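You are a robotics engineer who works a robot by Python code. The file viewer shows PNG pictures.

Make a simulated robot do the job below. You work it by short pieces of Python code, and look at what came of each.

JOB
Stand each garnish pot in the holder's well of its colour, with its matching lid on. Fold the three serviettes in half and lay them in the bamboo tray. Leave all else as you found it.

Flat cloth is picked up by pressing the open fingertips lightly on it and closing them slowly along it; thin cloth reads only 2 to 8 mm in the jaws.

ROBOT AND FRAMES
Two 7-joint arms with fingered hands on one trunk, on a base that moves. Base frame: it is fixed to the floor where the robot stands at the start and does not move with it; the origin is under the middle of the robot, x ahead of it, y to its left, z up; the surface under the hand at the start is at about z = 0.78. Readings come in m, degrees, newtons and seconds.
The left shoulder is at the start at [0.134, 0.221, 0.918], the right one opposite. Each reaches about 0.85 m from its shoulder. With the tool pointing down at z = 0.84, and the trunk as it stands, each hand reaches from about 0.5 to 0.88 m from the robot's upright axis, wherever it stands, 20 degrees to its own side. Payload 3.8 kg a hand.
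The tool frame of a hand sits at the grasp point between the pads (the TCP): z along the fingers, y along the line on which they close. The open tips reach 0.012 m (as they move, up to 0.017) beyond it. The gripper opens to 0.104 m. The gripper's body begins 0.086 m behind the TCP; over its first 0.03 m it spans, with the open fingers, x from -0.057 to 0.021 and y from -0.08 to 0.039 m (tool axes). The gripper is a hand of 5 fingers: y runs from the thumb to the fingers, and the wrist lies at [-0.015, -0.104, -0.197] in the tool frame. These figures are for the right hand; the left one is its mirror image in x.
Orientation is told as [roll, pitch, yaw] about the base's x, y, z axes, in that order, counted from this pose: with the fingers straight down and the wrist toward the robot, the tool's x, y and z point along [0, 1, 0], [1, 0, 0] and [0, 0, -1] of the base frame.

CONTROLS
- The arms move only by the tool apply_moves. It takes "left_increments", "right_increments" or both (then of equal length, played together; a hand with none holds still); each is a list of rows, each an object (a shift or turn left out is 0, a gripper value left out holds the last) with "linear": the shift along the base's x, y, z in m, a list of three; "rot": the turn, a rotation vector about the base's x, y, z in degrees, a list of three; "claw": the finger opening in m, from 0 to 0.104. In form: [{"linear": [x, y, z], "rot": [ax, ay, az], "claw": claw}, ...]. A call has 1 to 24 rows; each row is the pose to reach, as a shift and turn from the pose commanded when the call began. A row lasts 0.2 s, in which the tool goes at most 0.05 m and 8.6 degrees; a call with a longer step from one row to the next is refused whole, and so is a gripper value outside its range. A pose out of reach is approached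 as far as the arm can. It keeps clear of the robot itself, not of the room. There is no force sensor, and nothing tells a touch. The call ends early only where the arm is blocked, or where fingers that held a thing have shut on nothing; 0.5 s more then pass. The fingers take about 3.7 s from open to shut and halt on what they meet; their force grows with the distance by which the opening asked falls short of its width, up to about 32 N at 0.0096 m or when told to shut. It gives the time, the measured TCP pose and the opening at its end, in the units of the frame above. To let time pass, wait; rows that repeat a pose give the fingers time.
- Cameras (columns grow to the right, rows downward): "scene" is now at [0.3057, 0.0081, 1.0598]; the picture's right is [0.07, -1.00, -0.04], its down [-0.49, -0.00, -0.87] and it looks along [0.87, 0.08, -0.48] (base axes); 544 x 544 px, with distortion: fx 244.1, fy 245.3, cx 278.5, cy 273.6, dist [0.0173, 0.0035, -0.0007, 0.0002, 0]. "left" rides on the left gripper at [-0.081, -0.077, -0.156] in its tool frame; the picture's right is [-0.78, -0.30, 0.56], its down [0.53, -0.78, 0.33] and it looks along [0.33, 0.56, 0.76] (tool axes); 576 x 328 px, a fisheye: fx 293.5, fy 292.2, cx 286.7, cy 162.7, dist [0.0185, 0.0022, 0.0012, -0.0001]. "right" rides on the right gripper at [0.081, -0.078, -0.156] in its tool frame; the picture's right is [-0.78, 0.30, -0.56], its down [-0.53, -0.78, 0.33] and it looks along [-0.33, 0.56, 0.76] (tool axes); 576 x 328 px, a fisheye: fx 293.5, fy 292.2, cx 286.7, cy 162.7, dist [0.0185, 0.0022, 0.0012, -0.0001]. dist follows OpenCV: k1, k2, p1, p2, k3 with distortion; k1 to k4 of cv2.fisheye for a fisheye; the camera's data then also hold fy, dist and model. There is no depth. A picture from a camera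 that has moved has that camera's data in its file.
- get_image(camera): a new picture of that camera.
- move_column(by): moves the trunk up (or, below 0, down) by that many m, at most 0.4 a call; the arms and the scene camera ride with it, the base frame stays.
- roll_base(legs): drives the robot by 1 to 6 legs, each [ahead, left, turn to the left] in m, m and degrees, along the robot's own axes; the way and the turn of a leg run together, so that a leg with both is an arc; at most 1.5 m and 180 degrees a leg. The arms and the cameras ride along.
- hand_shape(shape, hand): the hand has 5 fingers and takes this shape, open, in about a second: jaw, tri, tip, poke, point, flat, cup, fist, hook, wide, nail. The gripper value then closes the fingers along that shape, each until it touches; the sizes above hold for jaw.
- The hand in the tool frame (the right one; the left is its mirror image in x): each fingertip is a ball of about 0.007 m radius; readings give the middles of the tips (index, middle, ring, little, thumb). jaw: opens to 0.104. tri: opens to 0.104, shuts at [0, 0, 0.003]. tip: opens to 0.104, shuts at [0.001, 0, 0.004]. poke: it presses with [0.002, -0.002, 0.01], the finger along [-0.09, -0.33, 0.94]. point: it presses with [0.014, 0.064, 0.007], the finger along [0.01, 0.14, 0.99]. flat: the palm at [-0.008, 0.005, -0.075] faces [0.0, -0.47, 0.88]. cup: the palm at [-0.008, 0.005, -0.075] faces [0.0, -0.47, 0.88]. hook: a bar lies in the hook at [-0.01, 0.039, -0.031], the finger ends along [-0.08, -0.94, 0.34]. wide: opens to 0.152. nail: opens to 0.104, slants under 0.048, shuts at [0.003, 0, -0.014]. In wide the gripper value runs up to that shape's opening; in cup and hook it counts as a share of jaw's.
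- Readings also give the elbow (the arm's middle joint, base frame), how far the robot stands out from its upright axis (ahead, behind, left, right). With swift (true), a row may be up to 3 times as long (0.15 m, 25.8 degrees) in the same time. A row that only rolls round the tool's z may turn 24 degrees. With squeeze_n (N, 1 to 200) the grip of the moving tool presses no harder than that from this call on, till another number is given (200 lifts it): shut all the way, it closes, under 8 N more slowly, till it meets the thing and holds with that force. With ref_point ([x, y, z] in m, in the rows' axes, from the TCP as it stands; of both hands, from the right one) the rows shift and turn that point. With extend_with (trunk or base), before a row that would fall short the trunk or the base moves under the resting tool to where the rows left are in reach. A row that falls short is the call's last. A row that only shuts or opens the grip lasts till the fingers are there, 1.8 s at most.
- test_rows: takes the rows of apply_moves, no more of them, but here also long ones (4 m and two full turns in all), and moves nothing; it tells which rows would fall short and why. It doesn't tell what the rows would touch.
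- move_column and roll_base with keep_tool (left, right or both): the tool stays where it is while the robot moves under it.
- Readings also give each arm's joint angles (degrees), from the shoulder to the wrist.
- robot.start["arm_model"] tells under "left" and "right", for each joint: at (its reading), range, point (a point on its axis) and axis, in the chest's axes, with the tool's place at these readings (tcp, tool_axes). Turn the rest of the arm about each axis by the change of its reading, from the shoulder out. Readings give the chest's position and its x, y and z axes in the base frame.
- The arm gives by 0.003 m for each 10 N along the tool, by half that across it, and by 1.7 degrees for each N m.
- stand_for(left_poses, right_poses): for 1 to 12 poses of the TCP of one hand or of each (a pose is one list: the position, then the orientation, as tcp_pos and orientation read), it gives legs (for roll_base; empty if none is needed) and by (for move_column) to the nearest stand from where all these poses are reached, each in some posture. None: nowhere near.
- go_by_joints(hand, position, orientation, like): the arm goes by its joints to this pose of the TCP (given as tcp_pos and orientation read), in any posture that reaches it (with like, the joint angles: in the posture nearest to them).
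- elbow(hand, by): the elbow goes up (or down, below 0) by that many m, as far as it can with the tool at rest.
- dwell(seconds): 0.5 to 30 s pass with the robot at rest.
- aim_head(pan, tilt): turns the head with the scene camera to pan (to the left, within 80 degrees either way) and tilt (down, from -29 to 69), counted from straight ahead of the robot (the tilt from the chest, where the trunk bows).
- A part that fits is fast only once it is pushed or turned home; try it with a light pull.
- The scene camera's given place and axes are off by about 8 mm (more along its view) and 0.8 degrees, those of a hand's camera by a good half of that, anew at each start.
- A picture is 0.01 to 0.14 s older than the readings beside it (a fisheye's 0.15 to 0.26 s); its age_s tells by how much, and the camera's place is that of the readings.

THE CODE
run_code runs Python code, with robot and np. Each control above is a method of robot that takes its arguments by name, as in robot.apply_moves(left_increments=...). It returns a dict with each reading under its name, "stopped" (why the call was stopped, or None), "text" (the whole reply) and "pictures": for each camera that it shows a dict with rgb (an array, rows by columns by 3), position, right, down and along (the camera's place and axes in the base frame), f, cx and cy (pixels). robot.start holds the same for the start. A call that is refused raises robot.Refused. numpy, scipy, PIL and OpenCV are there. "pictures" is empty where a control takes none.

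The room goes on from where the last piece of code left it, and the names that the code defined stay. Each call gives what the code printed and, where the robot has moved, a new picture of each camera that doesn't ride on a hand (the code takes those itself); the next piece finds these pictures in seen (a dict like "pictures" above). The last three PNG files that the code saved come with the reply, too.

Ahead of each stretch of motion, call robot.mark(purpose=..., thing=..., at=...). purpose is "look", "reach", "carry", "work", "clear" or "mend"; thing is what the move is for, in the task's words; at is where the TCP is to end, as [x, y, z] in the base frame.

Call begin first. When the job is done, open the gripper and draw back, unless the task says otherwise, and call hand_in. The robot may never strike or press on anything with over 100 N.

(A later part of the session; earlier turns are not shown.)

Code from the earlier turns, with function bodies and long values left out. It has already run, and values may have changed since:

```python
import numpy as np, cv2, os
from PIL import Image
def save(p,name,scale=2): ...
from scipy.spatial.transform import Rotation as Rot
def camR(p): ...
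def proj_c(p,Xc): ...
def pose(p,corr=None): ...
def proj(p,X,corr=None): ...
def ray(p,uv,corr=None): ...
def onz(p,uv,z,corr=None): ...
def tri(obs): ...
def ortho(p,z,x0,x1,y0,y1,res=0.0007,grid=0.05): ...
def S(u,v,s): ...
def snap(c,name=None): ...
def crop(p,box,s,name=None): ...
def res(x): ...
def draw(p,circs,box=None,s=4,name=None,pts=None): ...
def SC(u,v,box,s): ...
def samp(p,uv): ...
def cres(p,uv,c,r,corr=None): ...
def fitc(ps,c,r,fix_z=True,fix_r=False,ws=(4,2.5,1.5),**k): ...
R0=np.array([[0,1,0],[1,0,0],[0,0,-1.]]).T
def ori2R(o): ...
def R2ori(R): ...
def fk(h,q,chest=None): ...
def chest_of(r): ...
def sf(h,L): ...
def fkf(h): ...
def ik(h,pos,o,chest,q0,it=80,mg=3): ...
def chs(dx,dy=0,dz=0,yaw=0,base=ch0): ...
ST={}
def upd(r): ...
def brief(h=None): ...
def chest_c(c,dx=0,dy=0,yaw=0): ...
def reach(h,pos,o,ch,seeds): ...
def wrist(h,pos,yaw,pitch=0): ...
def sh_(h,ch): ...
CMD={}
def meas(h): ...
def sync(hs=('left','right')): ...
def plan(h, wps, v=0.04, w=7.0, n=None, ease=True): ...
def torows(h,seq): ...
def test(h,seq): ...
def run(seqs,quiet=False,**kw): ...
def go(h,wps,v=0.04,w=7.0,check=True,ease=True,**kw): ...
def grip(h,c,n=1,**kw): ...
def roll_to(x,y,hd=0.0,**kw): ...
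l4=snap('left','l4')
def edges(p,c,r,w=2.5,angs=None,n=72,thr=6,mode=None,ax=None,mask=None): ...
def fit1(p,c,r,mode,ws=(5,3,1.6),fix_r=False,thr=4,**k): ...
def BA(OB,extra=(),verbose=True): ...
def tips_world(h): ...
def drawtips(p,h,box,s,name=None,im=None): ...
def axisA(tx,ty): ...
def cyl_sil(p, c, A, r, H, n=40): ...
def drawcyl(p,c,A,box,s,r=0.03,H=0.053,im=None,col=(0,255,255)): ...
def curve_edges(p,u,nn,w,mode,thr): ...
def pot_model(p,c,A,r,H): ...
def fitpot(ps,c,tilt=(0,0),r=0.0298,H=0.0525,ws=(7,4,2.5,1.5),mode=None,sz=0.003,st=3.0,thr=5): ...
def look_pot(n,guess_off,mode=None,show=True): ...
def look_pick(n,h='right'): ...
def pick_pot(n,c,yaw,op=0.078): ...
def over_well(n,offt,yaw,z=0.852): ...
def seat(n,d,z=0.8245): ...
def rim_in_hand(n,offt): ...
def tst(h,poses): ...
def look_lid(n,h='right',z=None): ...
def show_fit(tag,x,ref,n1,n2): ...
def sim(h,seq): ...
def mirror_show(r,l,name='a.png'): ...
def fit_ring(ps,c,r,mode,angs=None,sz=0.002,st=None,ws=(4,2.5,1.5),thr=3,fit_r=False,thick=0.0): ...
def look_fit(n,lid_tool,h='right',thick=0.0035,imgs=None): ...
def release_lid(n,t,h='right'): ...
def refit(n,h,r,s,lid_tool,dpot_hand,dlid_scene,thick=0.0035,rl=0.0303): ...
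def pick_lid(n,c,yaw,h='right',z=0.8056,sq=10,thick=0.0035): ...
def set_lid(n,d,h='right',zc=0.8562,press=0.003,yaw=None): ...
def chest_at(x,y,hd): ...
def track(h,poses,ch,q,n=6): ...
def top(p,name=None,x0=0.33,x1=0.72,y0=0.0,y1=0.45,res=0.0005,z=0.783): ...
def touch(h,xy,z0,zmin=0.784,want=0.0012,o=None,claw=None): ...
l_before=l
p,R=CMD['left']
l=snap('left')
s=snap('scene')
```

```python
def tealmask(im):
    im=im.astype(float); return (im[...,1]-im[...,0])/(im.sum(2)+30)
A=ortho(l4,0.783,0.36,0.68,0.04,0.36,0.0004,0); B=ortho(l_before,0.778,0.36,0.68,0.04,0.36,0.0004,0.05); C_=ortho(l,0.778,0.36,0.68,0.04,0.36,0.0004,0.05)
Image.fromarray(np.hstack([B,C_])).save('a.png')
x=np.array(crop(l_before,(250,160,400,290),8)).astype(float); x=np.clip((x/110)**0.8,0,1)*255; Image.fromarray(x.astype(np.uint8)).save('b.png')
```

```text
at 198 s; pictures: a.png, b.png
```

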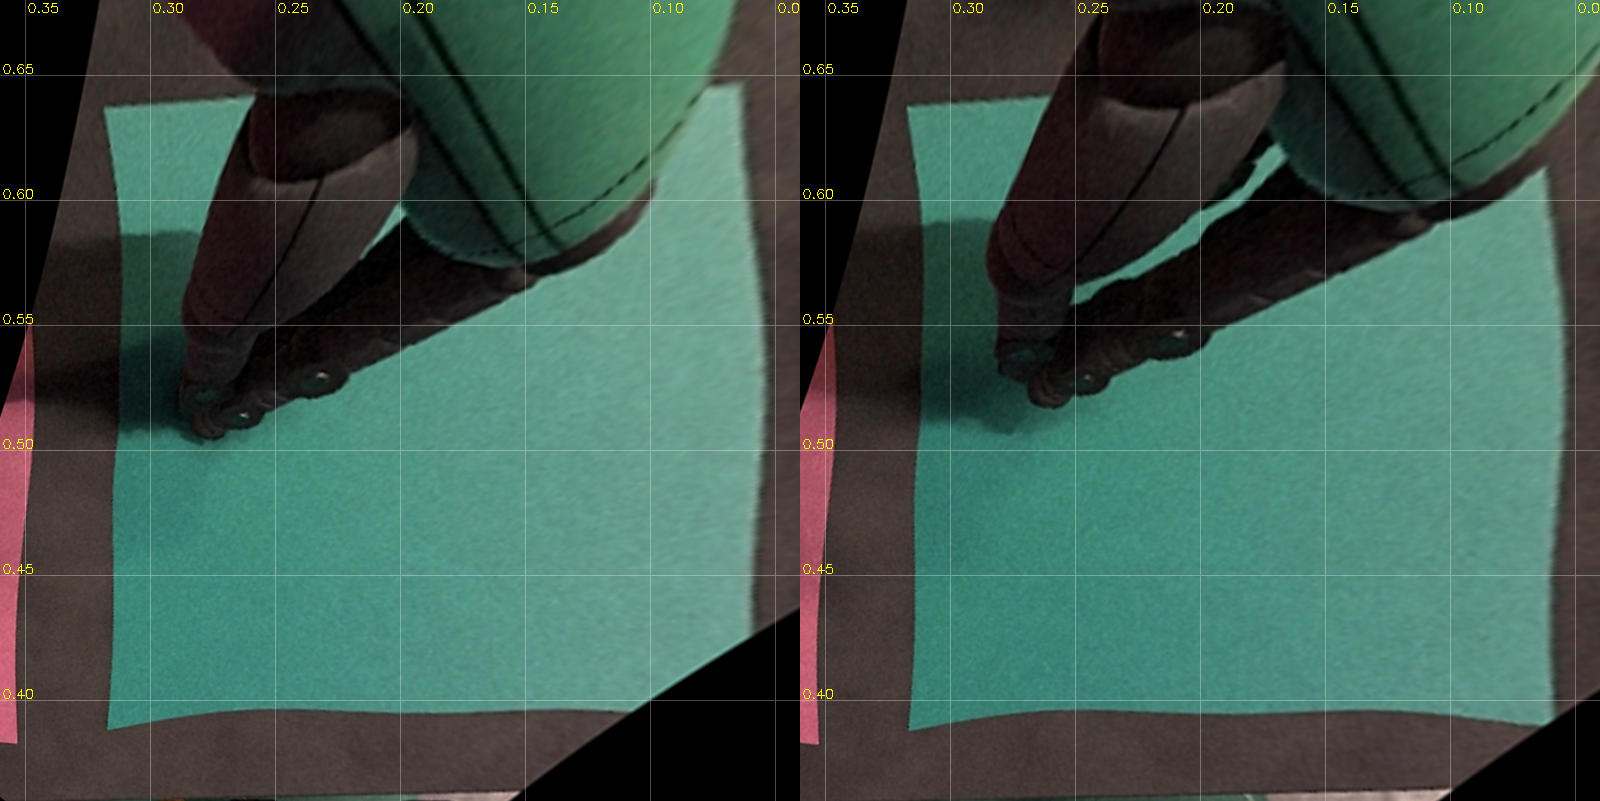

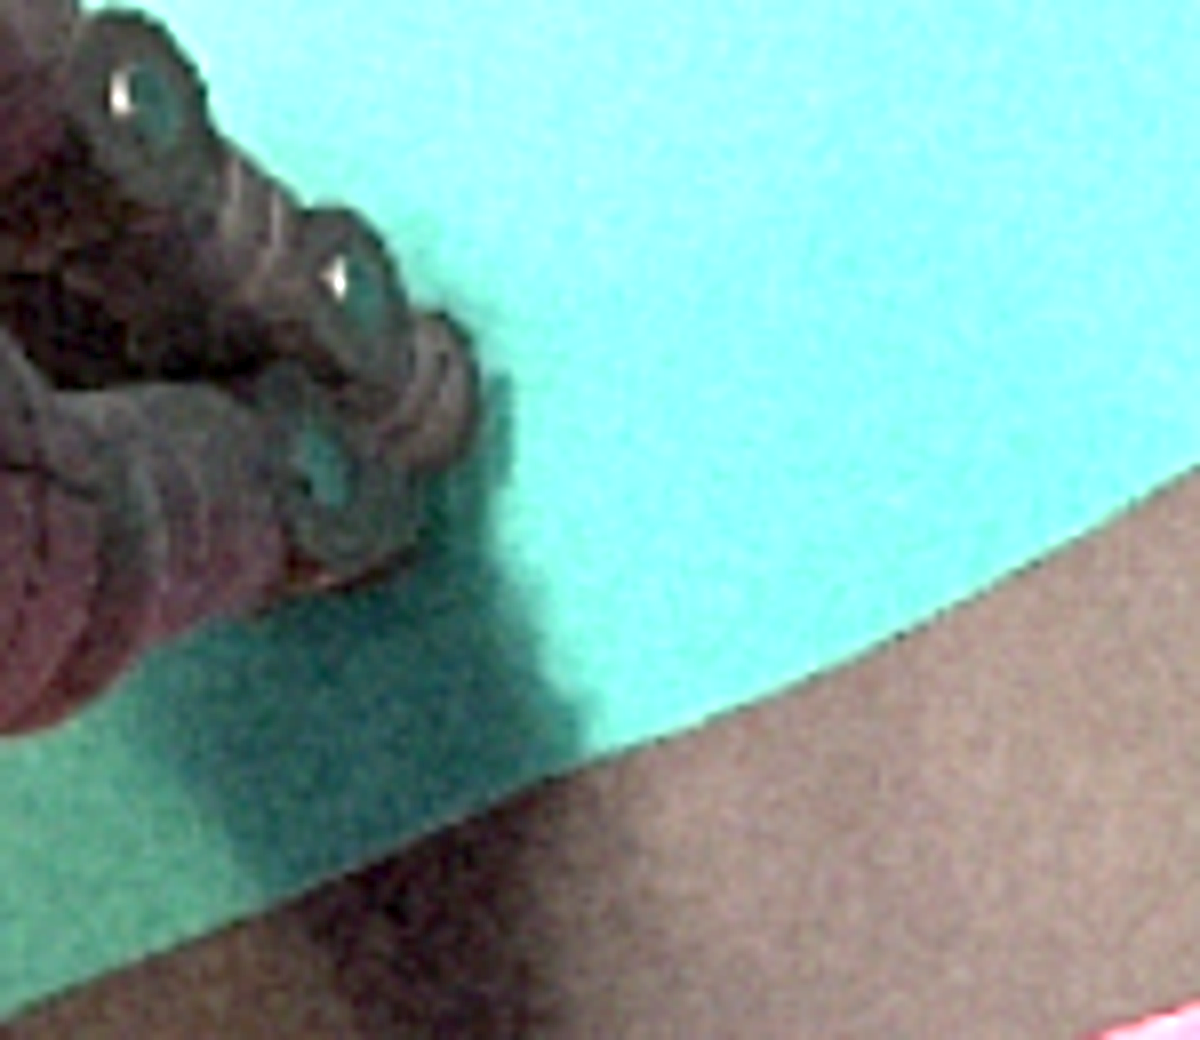

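```python
robot.mark(purpose="mend", thing="teal serviette (grip anew)", at=[0.512,0.268,0.791])
upd(robot.hand_shape(shape='jaw',hand='left')); sync(['left']); ST['left_claw']=0.104
p,R=CMD['left']; xy=np.array([0.512,0.268])
run({'left':[(np.r_[xy,z],R,c) for z,c in((0.812,0.095),(0.806,0.088),(0.801,0.082),(0.797,0.077),(0.794,0.074),(0.7915,0.074))]}); print(ST['left_fingertips'])
l1=snap('left')
run({'left':[(np.r_[xy,0.7915],R,c) for c in(0.0705,0.067,0.0635,0.060)]}); print(ST['left_fingertips'])
l2=snap('left')
def pair(ps,box=(200,90,500,328),s=3,name='a.png'): Image.fromarray(np.hstack([np.array(crop(p,box,s)) for p in ps])).save(name)
pair([l1,l2])
```

```text
left [0.5118, 0.2682, 0.7913] [-0.1, -0.2, -89.8] w 0.0746 err mm [-0.2  0.2 -0.2] q [73.9, 77.5, -68.5, 98.6, 119.2, -72.5, -77.5] elb [0.2109, 0.4581, 1.0298] trunk -0.153 t 200.3
[[-0.0063, 0.0441, 0.0035], [0.01, 0.0451, 0.0039], [0.0271, 0.0434, 0.0003], [0.0425, 0.0457, -0.0139], [-0.0004, -0.0447, 0.0025]]
left [0.5118, 0.2682, 0.7914] [-0.1, -0.2, -89.8] w 0.0602 err mm [-0.2  0.2 -0.1] q [73.9, 77.5, -68.5, 98.6, 119.2, -72.5, -77.5] elb [0.2109, 0.4581, 1.0298] trunk -0.153 t 202.0
[[-0.0067, 0.0375, 0.0043], [0.0112, 0.0375, 0.0037], [0.0279, 0.0378, 0.0007], [0.0416, 0.0405, -0.0122], [0.0003, -0.0383, 0.0033]]
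at 202 s; pictures: scene, a.png
```

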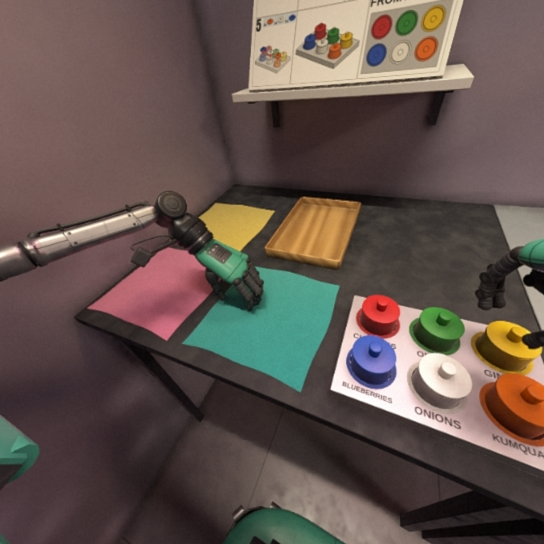

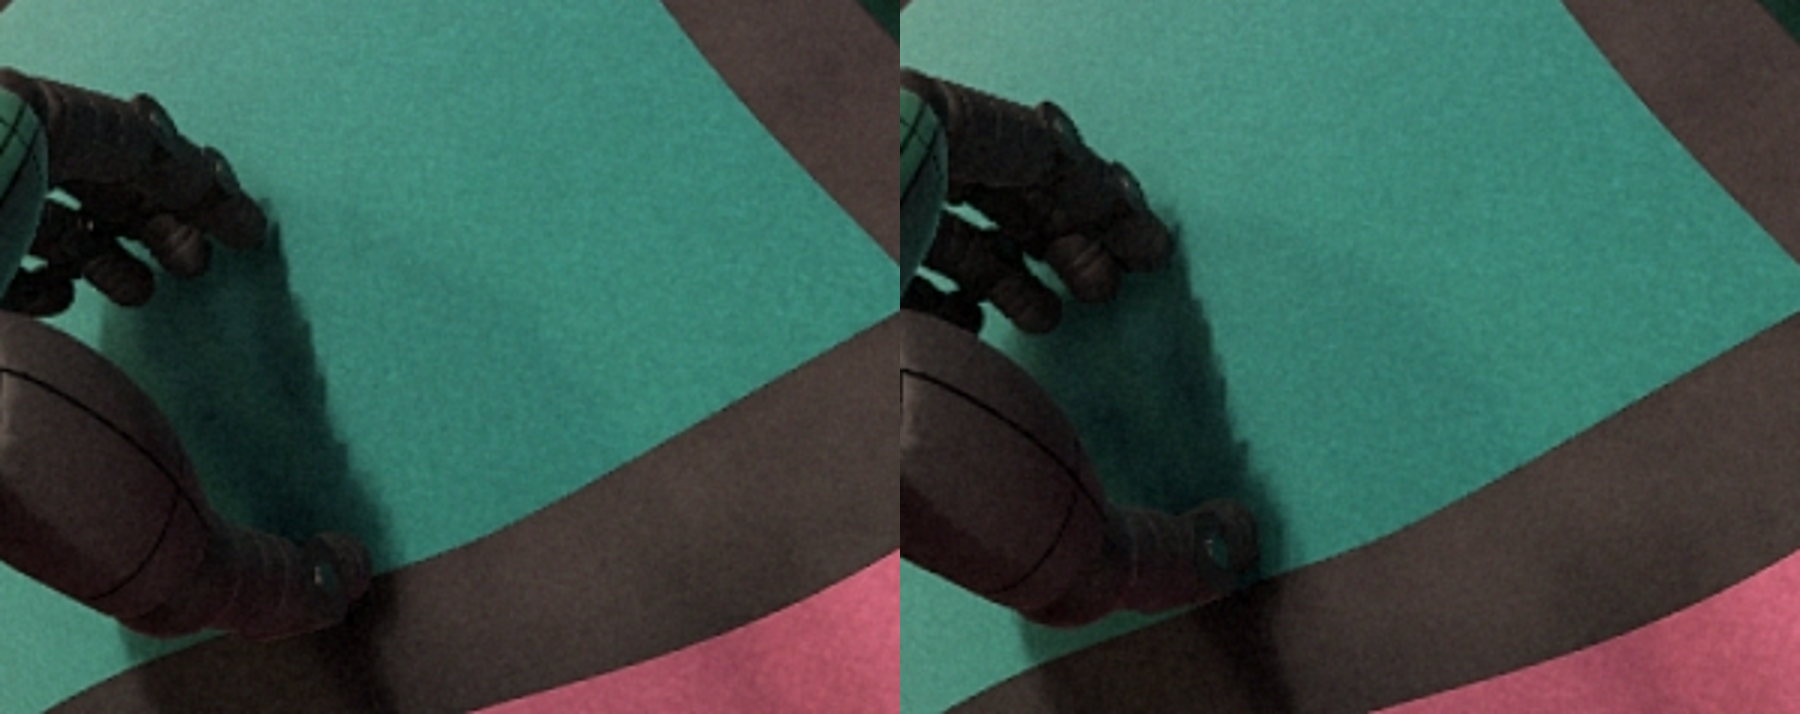

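```python
run({'left':[(np.r_[xy,z],R,None) for z in(0.7895,0.787)]}); print(ST['left_fingertips'])
l3=snap('left')
run({'left':[(np.r_[xy,0.787],R,c) for c in(0.0565,0.053,0.0495,0.046)]}); print(ST['left_fingertips'])
l4b=snap('left'); pair([l3,l4b])
```

```text
left [0.5121, 0.2676, 0.7907] [0.0, -0.5, -89.8] w 0.0602 err mm [ 0.1 -0.4  3.7] q [73.7, 77.4, -68.4, 98.3, 119.4, -72.3, -77.8] elb [0.2109, 0.4581, 1.0298] trunk -0.153 t 202.5
[[-0.0067, 0.0375, 0.0043], [0.0112, 0.0375, 0.0037], [0.0279, 0.0378, 0.0007], [0.0416, 0.0405, -0.0122], [0.0003, -0.0383, 0.0033]]
left [0.5124, 0.2655, 0.7905] [-0.1, -0.8, -89.8] w 0.037 err mm [ 0.4 -2.5  3.5] q [73.6, 77.2, -68.4, 98.2, 119.8, -72.2, -77.9] elb [0.212, 0.4578, 1.029] trunk -0.153 t 204.8
[[-0.0057, 0.0301, 0.0045], [0.0109, 0.0274, 0.0033], [0.0274, 0.0246, -0.0001], [0.0421, 0.0265, -0.0117], [-0.0005, -0.0127, -0.0005]]
at 205 s; pictures: scene, a.png
```

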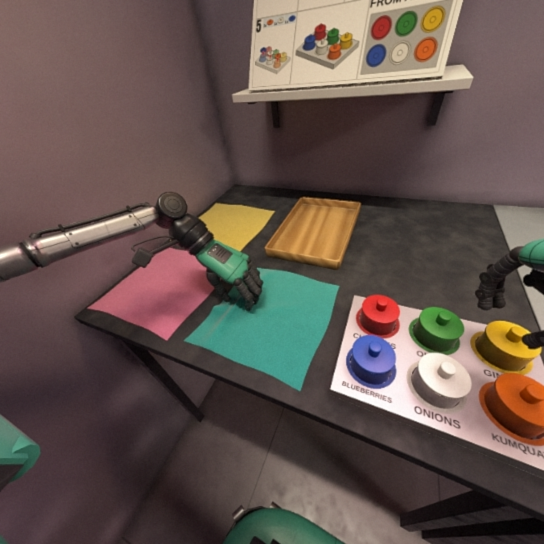

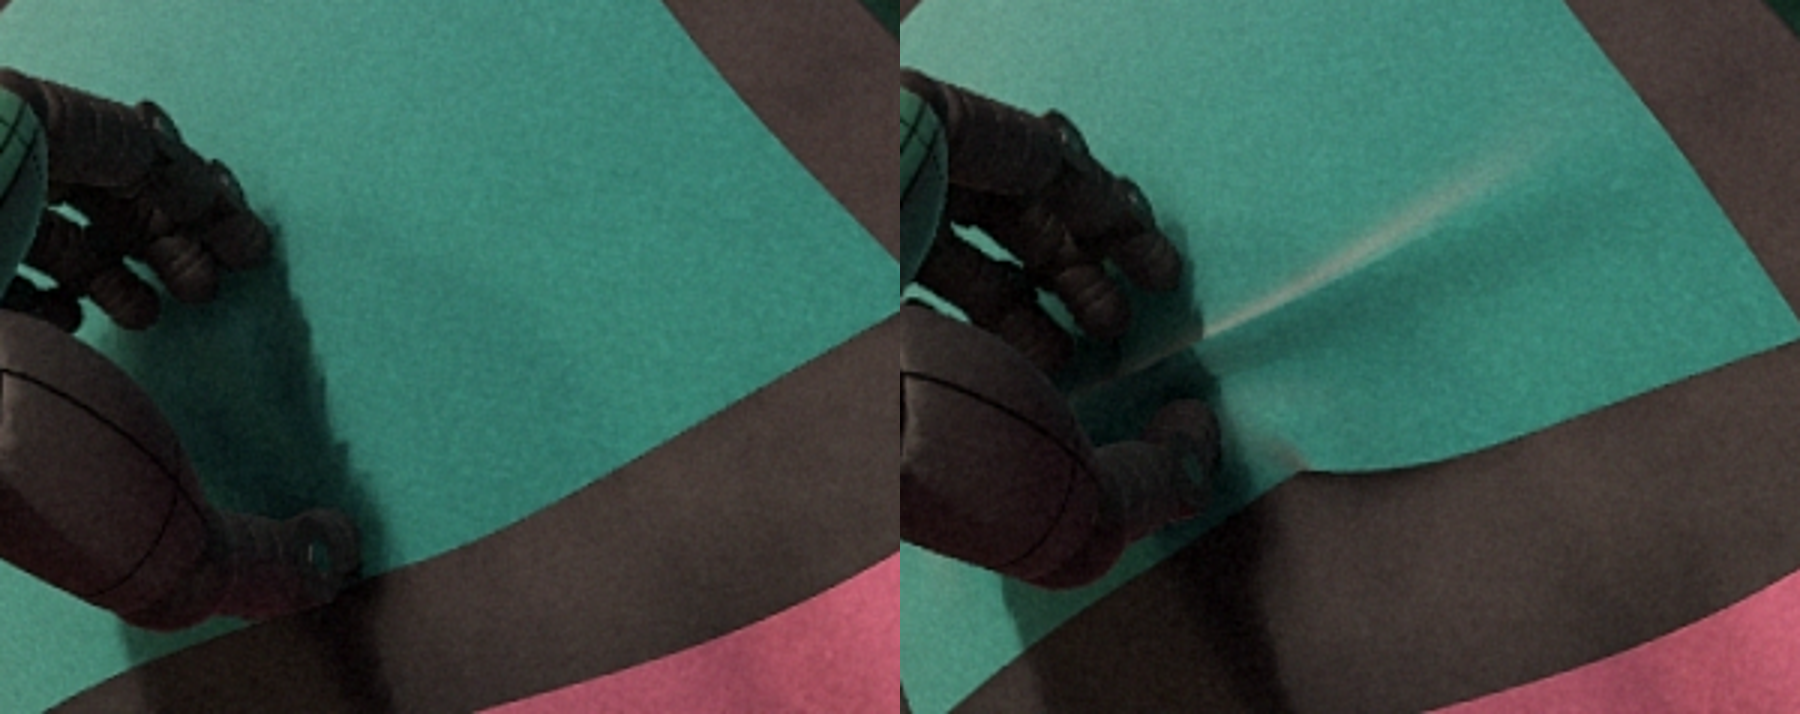

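```python
run({'left':[(np.r_[xy,z],R,c) for z,c in((0.787,0.04),(0.7875,0.034),(0.788,0.028),(0.788,0.022),(0.7885,0.016),(0.7885,0.010),(0.789,0.0),(0.789,0.0))]}); print(ST['left_fingertips'])
l=snap('left'); s=snap('scene'); save(l,'a.png',2); crop(s,(160,230,360,400),6,'b.png')
```

```text
left [0.5123, 0.2687, 0.79] [-0.1, -0.1, -90.1] w 0.0111 err mm [0.3 0.7 1. ] q [73.8, 77.2, -68.4, 98.2, 119.0, -72.8, -77.8] elb [0.2119, 0.458, 1.0301] trunk -0.153 t 218.2
[[-0.0062, 0.0113, 0.002], [0.011, 0.0071, 0.0024], [0.0272, 0.0081, 0.0003], [0.0433, 0.0098, -0.0119], [-0.0024, -0.0015, -0.0019]]
at 218 s; pictures: scene, a.png, b.png
```

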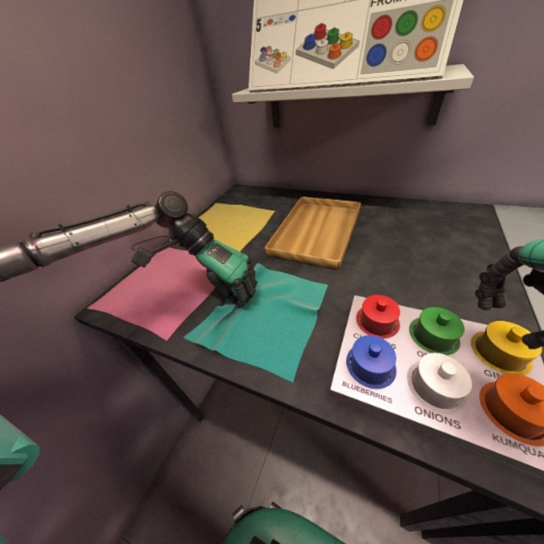

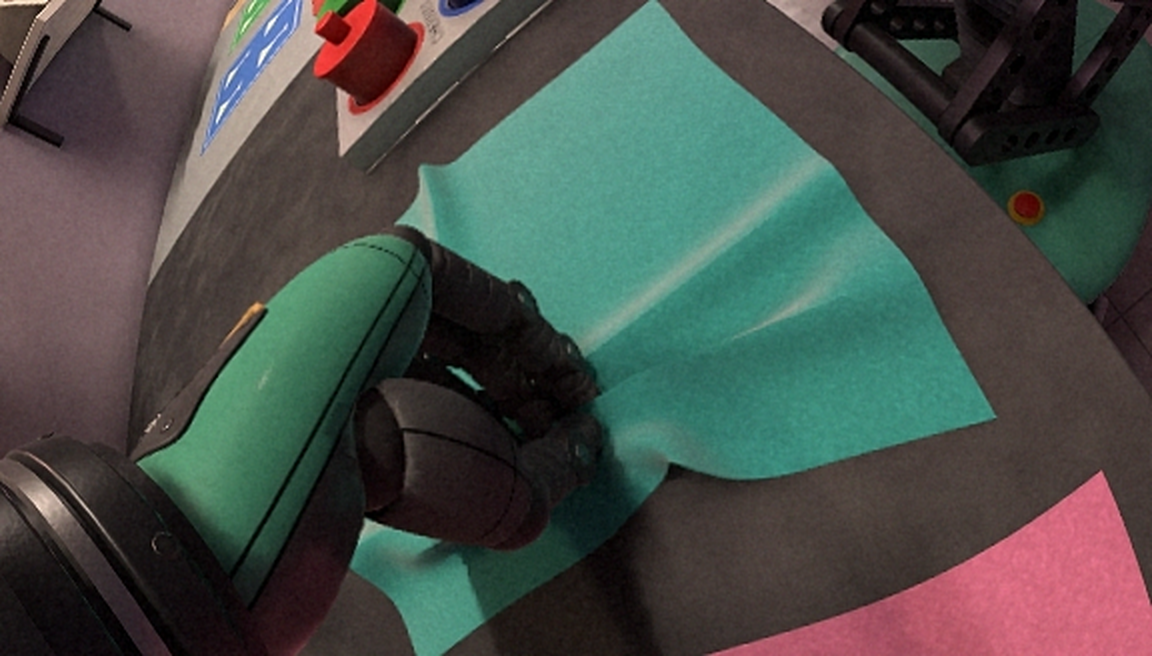

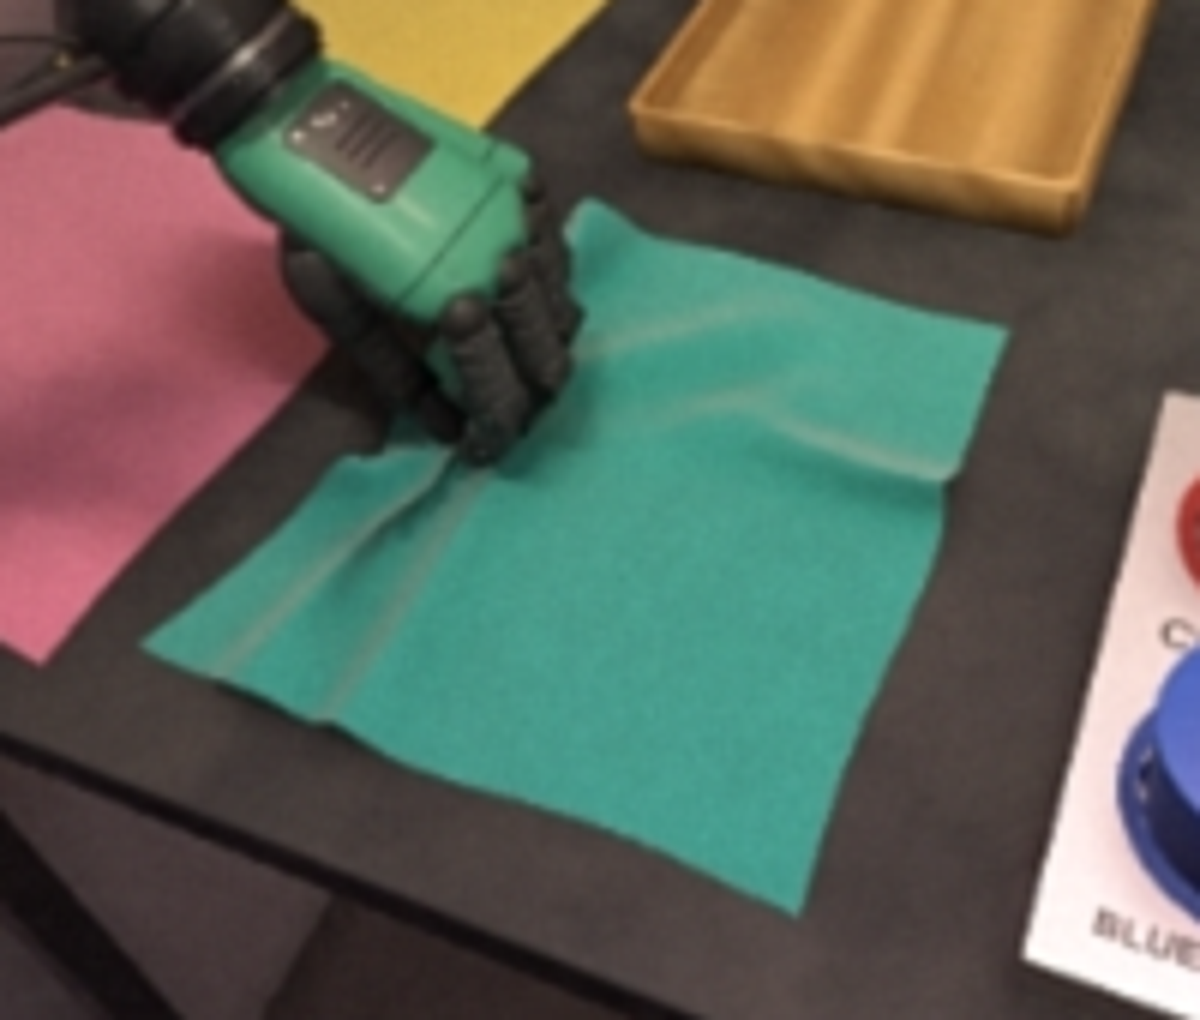

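```python
robot.mark(purpose="work", thing="teal serviette (fold)", at=[0.512,0.15,0.805])
p,R=CMD['left']
go('left',[(p+[0,-0.002,0.02],None,None,0.008),(p+[0,-0.02,0.075],None,None,0.014)],ease=False); print(ST['left_fingertips'])
l=snap('left'); s=snap('scene'); save(l,'a.png',2); crop(s,(160,200,360,400),6,'b.png')
```

```text
left [0.5121, 0.2486, 0.8643] [-0.1, 0.1, -90.3] w 0.007 err mm [0.1 0.6 0.3] q [79.3, 77.0, -62.9, 102.3, 119.5, -79.7, -68.3] elb [0.2158, 0.4579, 1.04] trunk -0.153 t 220.3
[[-0.0062, 0.0113, 0.002], [0.0111, 0.0048, 0.0023], [0.0282, 0.005, 0.0], [0.0428, 0.0073, -0.0129], [-0.0022, -0.0012, -0.0014]]
at 220 s; pictures: scene, a.png, b.png
```

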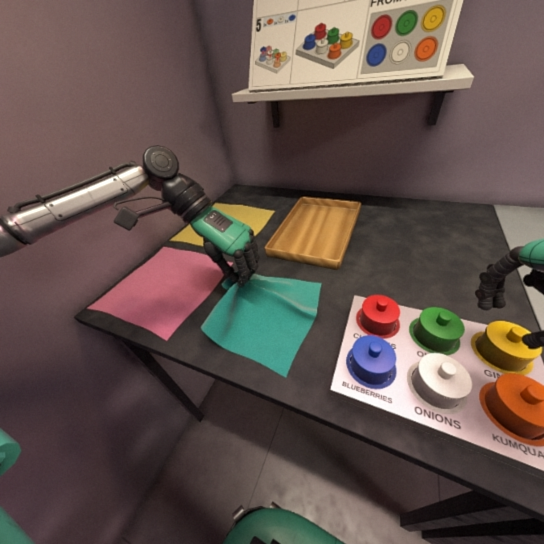

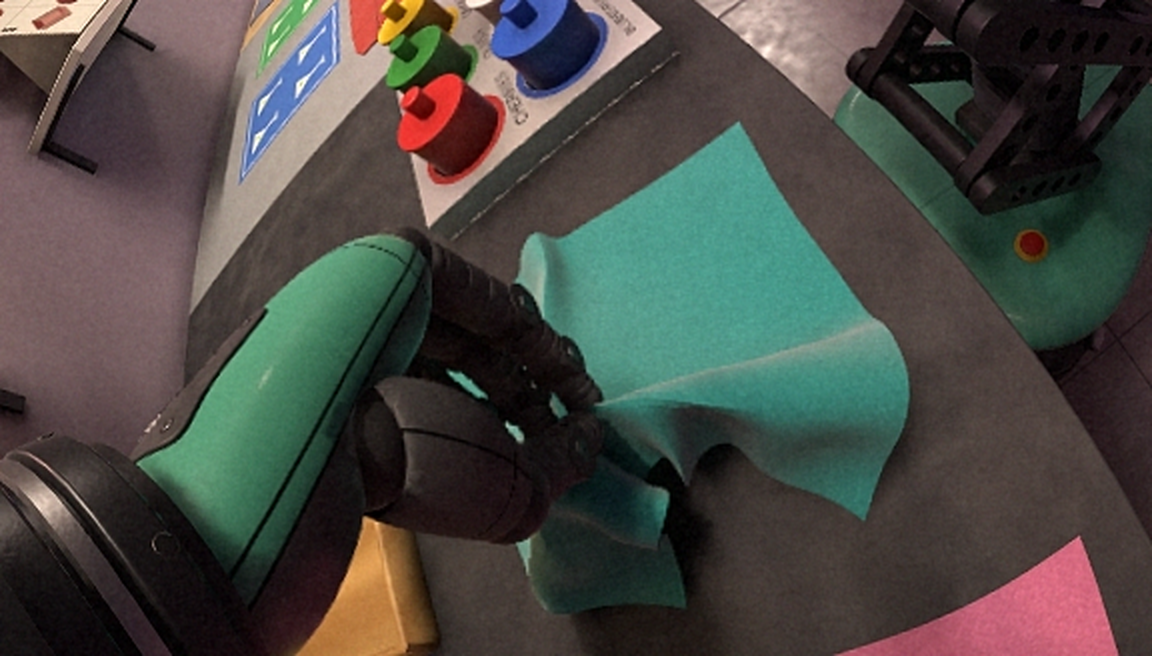

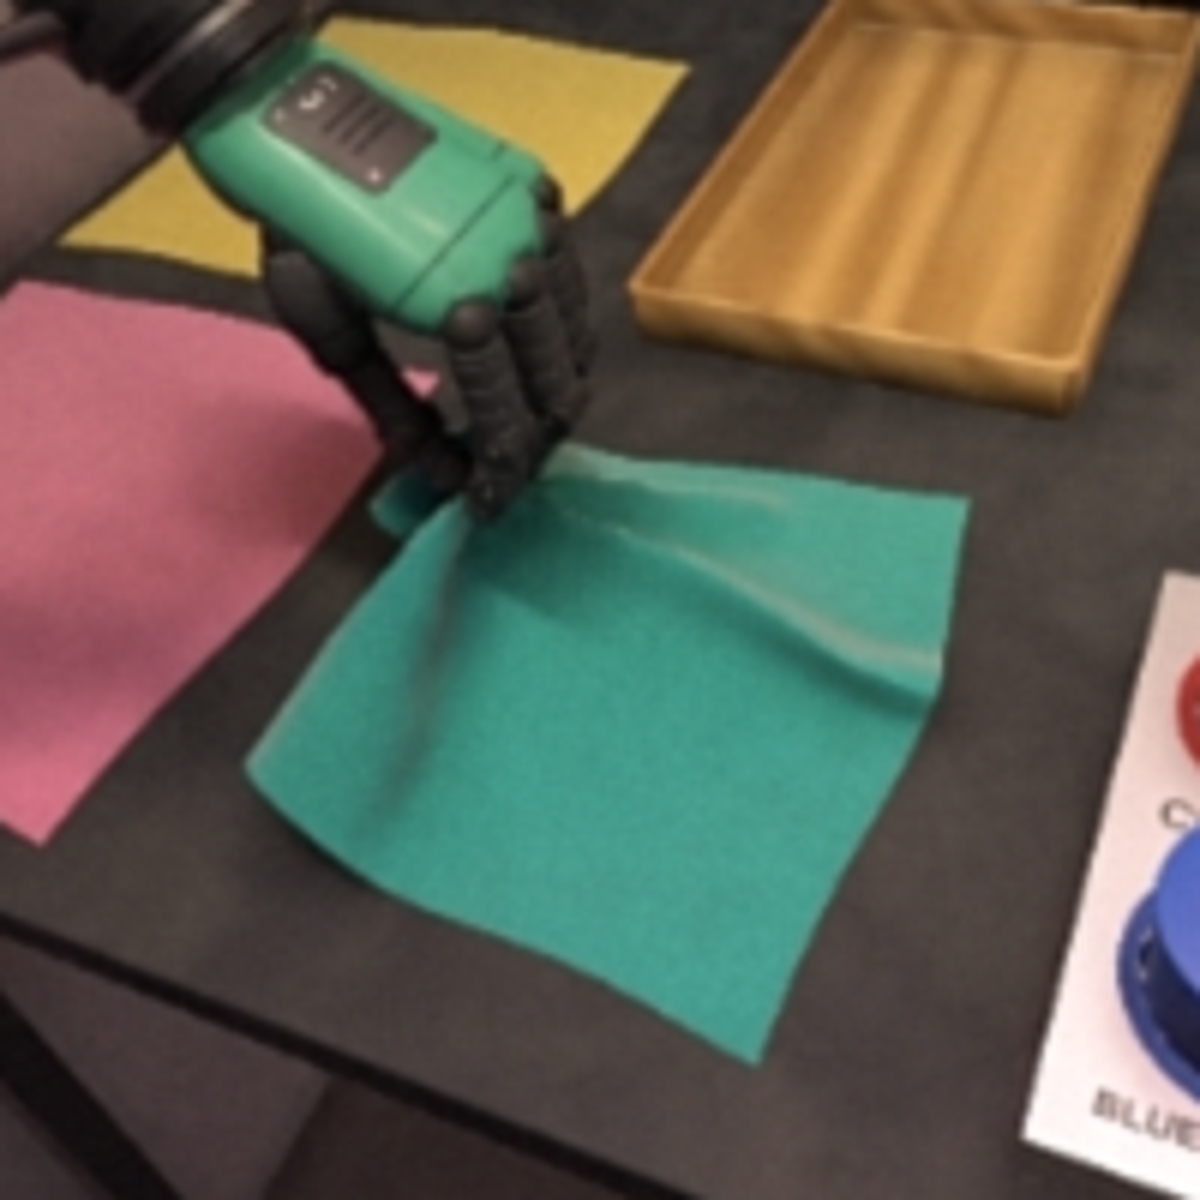

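```python
robot.mark(purpose="mend", thing="teal serviette (lay back flat)", at=[0.512,0.268,0.79])
p,R=CMD['left']
go('left',[([0.512,0.262,0.835],None,None,0.012),([0.512,0.268,0.803],None,None,0.01),([0.512,0.268,0.7885],None,None,0.006)],ease=False)
p,R=CMD['left']
run({'left':[(p,R,0.04),(p+[0,0,0.0002],R,0.07)]}); print(ST['left_fingertips'])
go('left',[([0.512,0.268,0.815],None,0.075,0.012),([0.55,0.27,0.87],[0,0,-80],0.07,0.03)])
l=snap('left'); s=snap('scene'); save(l,'a.png',2); Image.fromarray(np.hstack([top(s),top(l,z=0.778)])).save('b.png')
```

```text
left [0.5121, 0.268, 0.7905] [-0.1, -0.1, -90.1] w 0.0072 err mm [0.1 0.  2. ] q [71.4, 76.9, -65.6, 98.2, 118.4, -73.1, -77.5] elb [0.2118, 0.4579, 1.0273] trunk -0.153 t 222.5
left [0.5126, 0.2688, 0.7904] [0.0, -0.4, -90.0] w 0.0714 err mm [0.6 0.8 1.7] q [71.3, 77.0, -65.5, 98.1, 118.7, -73.1, -77.8] elb [0.2118, 0.4579, 1.0273] trunk -0.153 t 225.4
[[-0.0056, 0.045, 0.0038], [0.0105, 0.0411, 0.0023], [0.0287, 0.0418, 0.0], [0.0428, 0.0431, -0.0125], [0.0, -0.0449, 0.0029]]
left [0.5501, 0.2704, 0.8701] [-0.2, 0.1, -80.3] w 0.0698 err mm [0.1 0.4 0.1] q [83.2, 74.6, -65.2, 95.1, 117.7, -77.8, -63.3] elb [0.2289, 0.454, 1.0401] trunk -0.153 t 227.6
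at 228 s; pictures: scene, a.png, b.png
```

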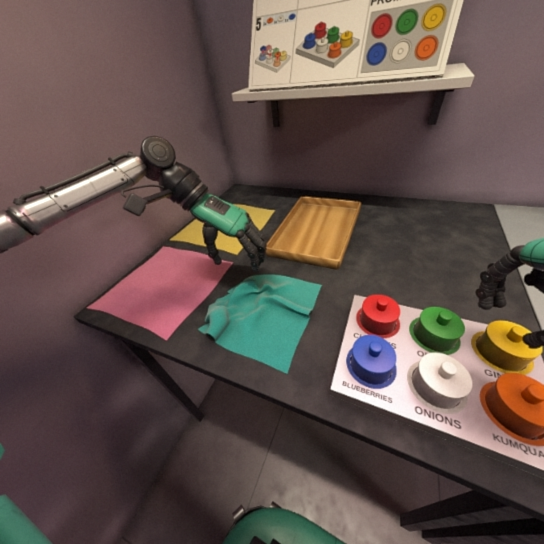

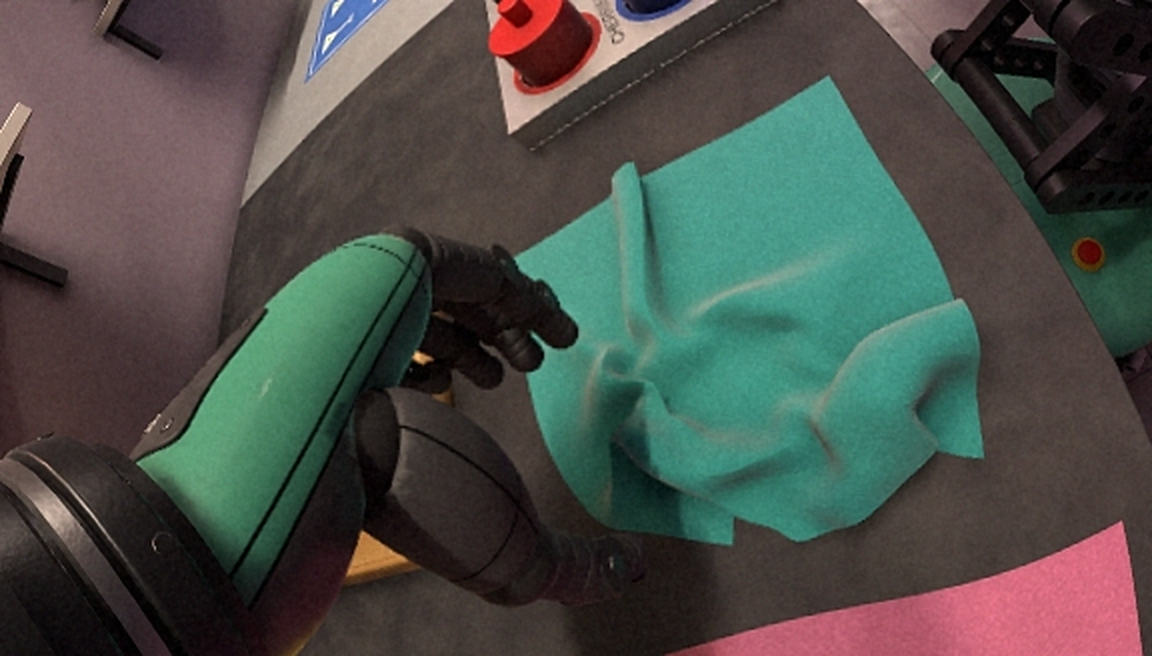

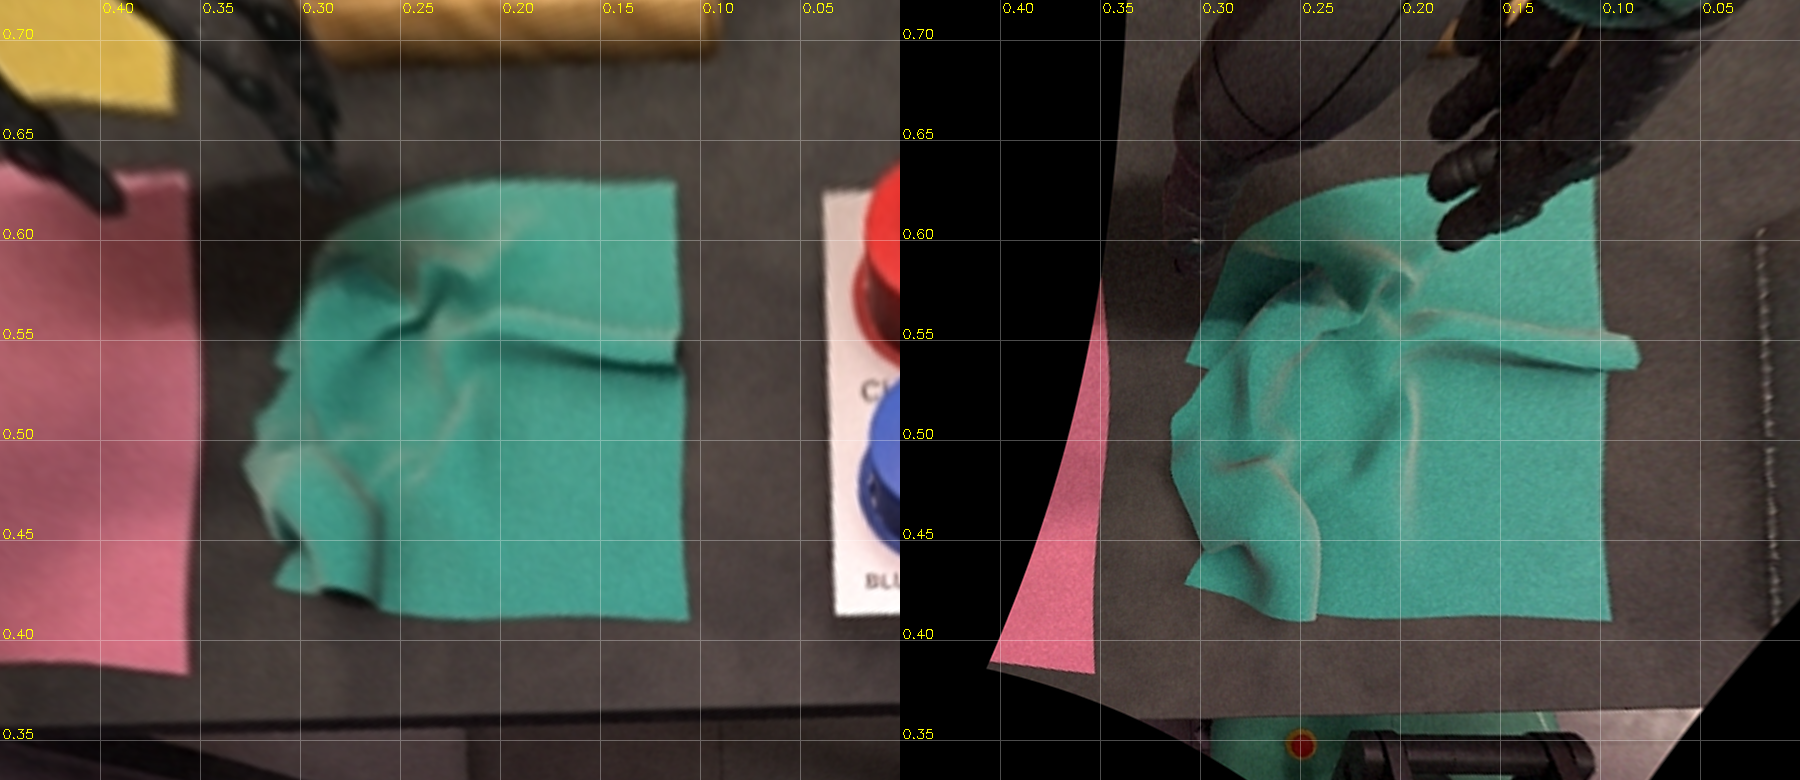

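```python
def HO(yaw,pitch=0): return R2ori(Rot.from_euler('z',yaw,degrees=True).as_matrix()@Rot.from_euler('y',-pitch,degrees=True).as_matrix()@R0)
print(HO(-60,30))
def body(h,p,R):
    sx=1 if h=='right' else -1
    L=[([0,0,0],0.014),([-0.035,0.01,-0.01],0.014),([0.008,0.03,-0.045],0.013),([-0.045,0.03,-0.05],0.013),([0.008,0.028,-0.09],0.015),([-0.045,0.025,-0.09],0.015),([-0.018,0.025,-0.09],0.015),([0,-0.035,-0.04],0.013),([0.005,-0.04,-0.08],0.018),([0.003,-0.012,-0.115],0.022),([-0.038,-0.012,-0.115],0.022),([-0.015,-0.055,-0.135],0.04),([-0.015,-0.104,-0.197],0.062),([0.086,-0.086,-0.167],0.036),([0.04,-0.08,-0.165],0.015)]
    return np.array([p+R@(np.array(c)*[sx,1,1]) for c,r in L]),np.array([r for c,r in L])
def clear2(pl,ol,pr,or_):
    A,ra=body('left',np.array(pl),ori2R(ol)); B,rb=body('right',np.array(pr),ori2R(or_))
    d=np.linalg.norm(A[:,None]-B[None],axis=2)-ra[:,None]-rb[None]
    q=np.maximum(np.maximum([0.905,-0.075,1.088]-A,A-[1.1,0.445,1.5]),0); sh=(np.linalg.norm(q,axis=1)-ra).min()
    return round(d.min(),3),round(sh,3)
chN=chest_of(ST)
for ry in (55,65,75,85):
    print('right pinch yaw',ry,tst('right',[([0.46,0.1,0.90],[0,0,(ry+32)/2]),([0.437,0.232,0.83],[0,0,ry]),([0.437,0.232,0.79],[0,0,ry]),([0.43,0.20,0.93],[0,0,ry])])[:200], clear2([0.601,0.229,0.79],[0,0,-75],[0.437,0.232,0.79],[0,0,ry]))
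for st in [(0.205,0.04,0),(0.19,0.06,-8)]:
    ch=chest_at(*st); print(st)
    for ly,ry in((-55,55),(-65,65)):
        track('left',[('L in',[0.77,0.15,0.93],HO(ly,20)),('L top',[0.931,0.11,0.915],HO(ly,33)),('L bot',[0.931,0.24,0.81],HO(ly,12)),('L top2',[0.931,0.275,0.92],HO(ly,33)),('L bot2',[0.931,0.145,0.815],HO(ly,12))],ch,np.array([90,50,-70,90,80,-65,0]))
        track('right',[('R in',[0.58,0.15,0.93],HO(ry,10)),('R top',[0.741,0.11,0.915],HO(ry,20)),('R bot',[0.741,0.24,0.81],HO(ry,10)),('R top2',[0.741,0.275,0.92],HO(ry,20)),('R bot2',[0.741,0.145,0.815],HO(ry,10))],ch,np.array(ST['right_joint angles']))
        print(clear2([0.931,0.11,0.915],HO(ly,33),[0.741,0.11,0.915],HO(ry,20)),clear2([0.931,0.24,0.81],HO(ly,12),[0.741,0.24,0.81],HO(ry,10)))
```

```text
[  0. -30. -60.]
right pinch yaw 55 every row is in reach (np.float64(0.044), np.float64(0.27))
right pinch yaw 65 every row is in reach (np.float64(0.043), np.float64(0.27))
right pinch yaw 75 every row is in reach (np.float64(0.039), np.float64(0.27))
right pinch yaw 85 every row is in reach (np.float64(0.034), np.float64(0.27))
(0.205, 0.04, 0)
L in         err 0.000 elbow y 0.504 (max 0.511) z 1.02 d 0.404 [ 81.  61. -61. 110.  94. -46. -13.]
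L top        err 0.000 elbow y 0.492 (max 0.500) z 0.98 d 0.549 [ 80.  33. -56.  68. 106. -41. -45.]
L bot        err 0.000 elbow y 0.406 (max 0.419) z 0.99 d 0.592 [ 84.  33. -61.  47. 105. -58. -56.]
L top2       err 0.000 elbow y 0.439 (max 0.456) z 0.99 d 0.578 [ 80.  42. -47.  55. 119. -58. -64.]
L bot2       err 0.000 elbow y 0.434 (max 0.450) z 0.99 d 0.582 [ 85.  27. -66.  53.  99. -52. -44.]
R in         err 0.000 elbow y 0.000 (max 0.099) z 1.00 d 0.314 [  88.   25.  -70.  131. -126.   76. -134.]
R top        err 0.000 elbow y 0.000 (max 0.112) z 0.98 d 0.402 [  83.   35.  -67.  111. -120.   51. -160.]
R bot        err 0.000 elbow y 0.000 (max 0.106) z 0.96 d 0.499 [  82.    7.  -78.   85. -130.   52. -156.]
R top2       err 0.000 elbow y 0.000 (max 0.109) z 0.99 d 0.487 [  87.    5.  -72.   88. -132.   53. -151.]
R bot2       err 0.000 elbow y 0.000 (max 0.109) z 0.96 d 0.447 [  80.   24.  -75.   99. -125.   52. -160.]
(np.float64(0.035), np.float64(0.036)) (np.float64(0.029), np.float64(0.053))
L in         err 0.000 elbow y 0.495 (max 0.504) z 1.01 d 0.432 [ 81.  58. -59. 103. 106. -52. -30.]
L top        err 0.000 elbow y 0.481 (max 0.491) z 0.99 d 0.580 [ 83.  27. -53.  54. 116. -54. -62.]
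L bot        err 0.000 elbow y 0.377 (max 0.390) z 1.01 d 0.616 [ 89.  24. -61.  28. 110. -69. -74.]
L top2       err 0.000 elbow y 0.399 (max 0.410) z 1.01 d 0.611 [ 88.  32. -49.  33. 123. -74. -78.]
L bot2       err 0.000 elbow y 0.397 (max 0.409) z 1.00 d 0.605 [ 88.  20. -64.  39. 107. -61. -61.]
R in         err 0.000 elbow y 0.000 (max 0.106) z 1.00 d 0.324 [  87.   27.  -68.  129. -119.   70. -147.]
R top        err 0.003 elbow y 0.000 (max 0.112) z 1.11 d 0.419 [ 117.   37. -105.  107.  -90.   24. -171.]
R bot        err 0.000 elbow y 0.000 (max 0.100) z 1.08 d 0.510 [ 109.    6. -109.   81.  -96.   27. -162.]
R top2       err 0.000 elbow y 0.000 (max 0.104) z 1.12 d 0.500 [ 116.    7. -103.   84.  -97.   25. -156.]
R bot2       err 0.000 elbow y 0.000 (max 0.103) z 1.09 d 0.462 [ 111.   23. -110.   95.  -94.   25. -168.]
(np.float64(0.065), np.float64(0.015)) (np.float64(0.047), np.float64(0.047))
(0.19, 0.06, -8)
L in         err 0.000 elbow y 0.517 (max 0.521) z 1.03 d 0.389 [ 80.  71. -61. 114.  94. -42. -10.]
L top        err 0.000 elbow y 0.506 (max 0.511) z 0.98 d 0.534 [ 78.  43. -56.  73. 107. -38. -42.]
L bot        err 0.000 elbow y 0.428 (max 0.438) z 0.99 d 0.576 [ 80.  45. -61.  56. 106. -55. -52.]
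L top2       err 0.000 elbow y 0.464 (max 0.477) z 0.99 d 0.561 [ 75.  54. -46.  62. 123. -54. -62.]
L bot2       err 0.000 elbow y 0.458 (max 0.470) z 0.99 d 0.567 [ 83.  38. -66.  60.  99. -49. -39.]
R in         err 0.000 elbow y 0.000 (max 0.121) z 1.00 d 0.342 [  89.   20.  -71.  124. -123.   72. -142.]
R top        err 0.000 elbow y 0.000 (max 0.123) z 0.98 d 0.442 [  84.   25.  -68.  101. -114.   50. -171.]
R bot        err 0.000 elbow y 0.000 (max 0.104) z 0.97 d 0.530 [  83.   -2.  -79.   75. -124.   49. -166.]
R top2       err 0.000 elbow y 0.000 (max 0.109) z 1.00 d 0.517 [  88.   -4.  -73.   79. -126.   50. -161.]
R bot2       err 0.000 elbow y 0.000 (max 0.108) z 0.96 d 0.484 [  81.   15.  -76.   89. -119.   51. -170.]
(np.float64(0.035), np.float64(0.036)) (np.float64(0.029), np.float64(0.053))
L in         err 0.000 elbow y 0.510 (max 0.515) z 1.02 d 0.416 [ 79.  68. -58. 107. 108. -48. -28.]
L top        err 0.000 elbow y 0.497 (max 0.503) z 0.98 d 0.565 [ 81.  38. -53.  61. 118. -51. -59.]
L bot        err 0.000 elbow y 0.403 (max 0.414) z 1.00 d 0.600 [ 84.  38. -60.  42. 111. -65. -67.]
L top2       err 0.000 elbow y 0.432 (max 0.444) z 1.00 d 0.595 [ 82.  46. -47.  45. 126. -70. -74.]
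L bot2       err 0.000 elbow y 0.428 (max 0.440) z 0.99 d 0.590 [ 85.  33. -64.  48. 107. -58. -56.]
R in         err 0.000 elbow y 0.000 (max 0.123) z 1.00 d 0.355 [  87.   21.  -69.  122. -114.   67. -156.]
R top        err 0.019 elbow y 0.000 (max 0.123) z 1.12 d 0.443 [ 117.   27. -105.  100.  -90.   22. -171.]
R bot        err 0.016 elbow y 0.000 (max 0.099) z 1.07 d 0.533 [ 107.   -3. -108.   73.  -90.   27. -171.]
R top2       err 0.009 elbow y 0.000 (max 0.101) z 1.09 d 0.528 [ 110.   -2.  -97.   75.  -90.   28. -171.]
R bot2       err 0.015 elbow y 0.000 (max 0.101) z 1.10 d 0.485 [ 112.   13. -112.   89.  -90.   23. -171.]
(np.float64(0.065), np.float64(0.015)) (np.float64(0.047), np.float64(0.047))
at 228 s; pictures: scene
```

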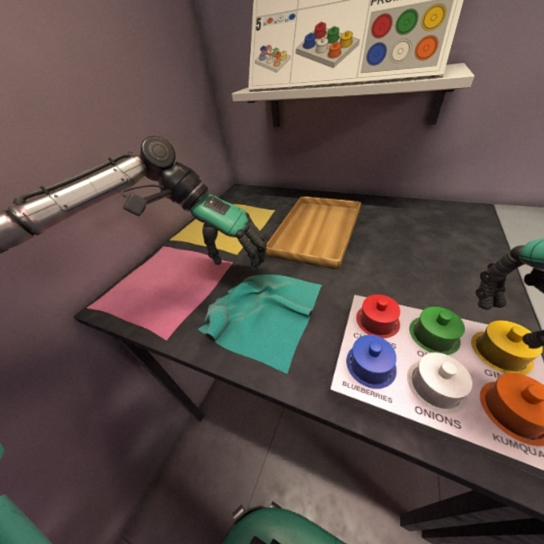

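```python
robot.mark(purpose="reach", thing="teal serviette (both ends of its midline)", at=[0.437,0.232,0.79])
upd(robot.hand_shape(shape='jaw',hand='right')); ST['right_claw']=0.104; sync()
def both(wl,wr,n=None,v=0.04,w=7.0,ease=True,do=True,**kw):
    N=n or max(len(plan('left',wl,v,w,ease=ease)),len(plan('right',wr,v,w,ease=ease)))
    while True:
        sl=plan('left',wl,v,w,n=N,ease=ease); sr=plan('right',wr,v,w,n=N,ease=ease)
        if len(sl)==len(sr): break
        N=max(len(sl),len(sr))
    return check_run(sl,sr,do,**kw)
def check_run(sl,sr,do=True,**kw):
    cl=np.array([clear2(a[0],R2ori(a[1]),b[0],R2ori(b[1])) for a,b in zip(sl,sr)]).min(0); ey=max(x[1] for x in sim('left',sl))
    r=robot.test_rows(left_increments=torows('left',sl[:24]),right_increments=torows('right',sr[:24])); tx=[x for x in r['text'].split('\n') if 'fingertips' not in x]
    print('rows',len(sl),'hand gap, shelf gap',cl,'elbow y',ey,tx)
    ok=all('short' not in x for x in tx) and cl[0]>0.005 and cl[1]>0.012 and ey<0.522
    if not do: return sl,sr
    assert ok
    return run({'left':sl,'right':sr},**kw)
both([([0.601,0.229,0.835],[0,0,-75],0.046)],[([0.46,0.03,0.915],[0,0,52],0.08),([0.437,0.18,0.885],[0,0,72],0.055),([0.437,0.232,0.835],[0,0,76],0.046,0.025)])
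l=snap('left'); r=snap('right'); s=snap('scene')
def mark_top(im,pts,x1=0.72,y1=0.45,res=0.0005,col=(255,0,0)):
    for X in pts: cv2.circle(im,(int((y1-X[1])/res),int((x1-X[0])/res)),int(0.007/res),col,1)
    return im
tp=np.r_[tips_world('left'),tips_world('right')]
Image.fromarray(np.hstack([mark_top(top(l,z=0.778),tp),mark_top(top(r,z=0.781),tp)])).save('a.png'); Image.fromarray(np.vstack([l['rgb'],r['rgb']])).resize((1152,1312),Image.LANCZOS).save('b.png')
```

```text
rows 13 hand gap, shelf gap [0.035 0.259] elbow y 0.454 ['every row is in reach']
left [0.6009, 0.2289, 0.8355] [0.0, 0.1, -75.0] w 0.0462 err mm [-0.1 -0.1  0.5] q [82.2, 64.1, -66.8, 88.4, 111.0, -71.6, -57.1] elb [0.2739, 0.4299, 1.0201] trunk -0.153 t 232.3
right [0.4368, 0.2306, 0.8354] [0.0, -0.1, 76.2] w 0.0459 err mm [-0.2 -1.4  0.4] q [94.7, -5.9, -87.5, 87.3, -111.1, 57.7, -160.2] elb [0.4129, -0.2029, 1.0199] trunk -0.153 t 232.3
at 232 s; pictures: scene, a.png, b.png
```

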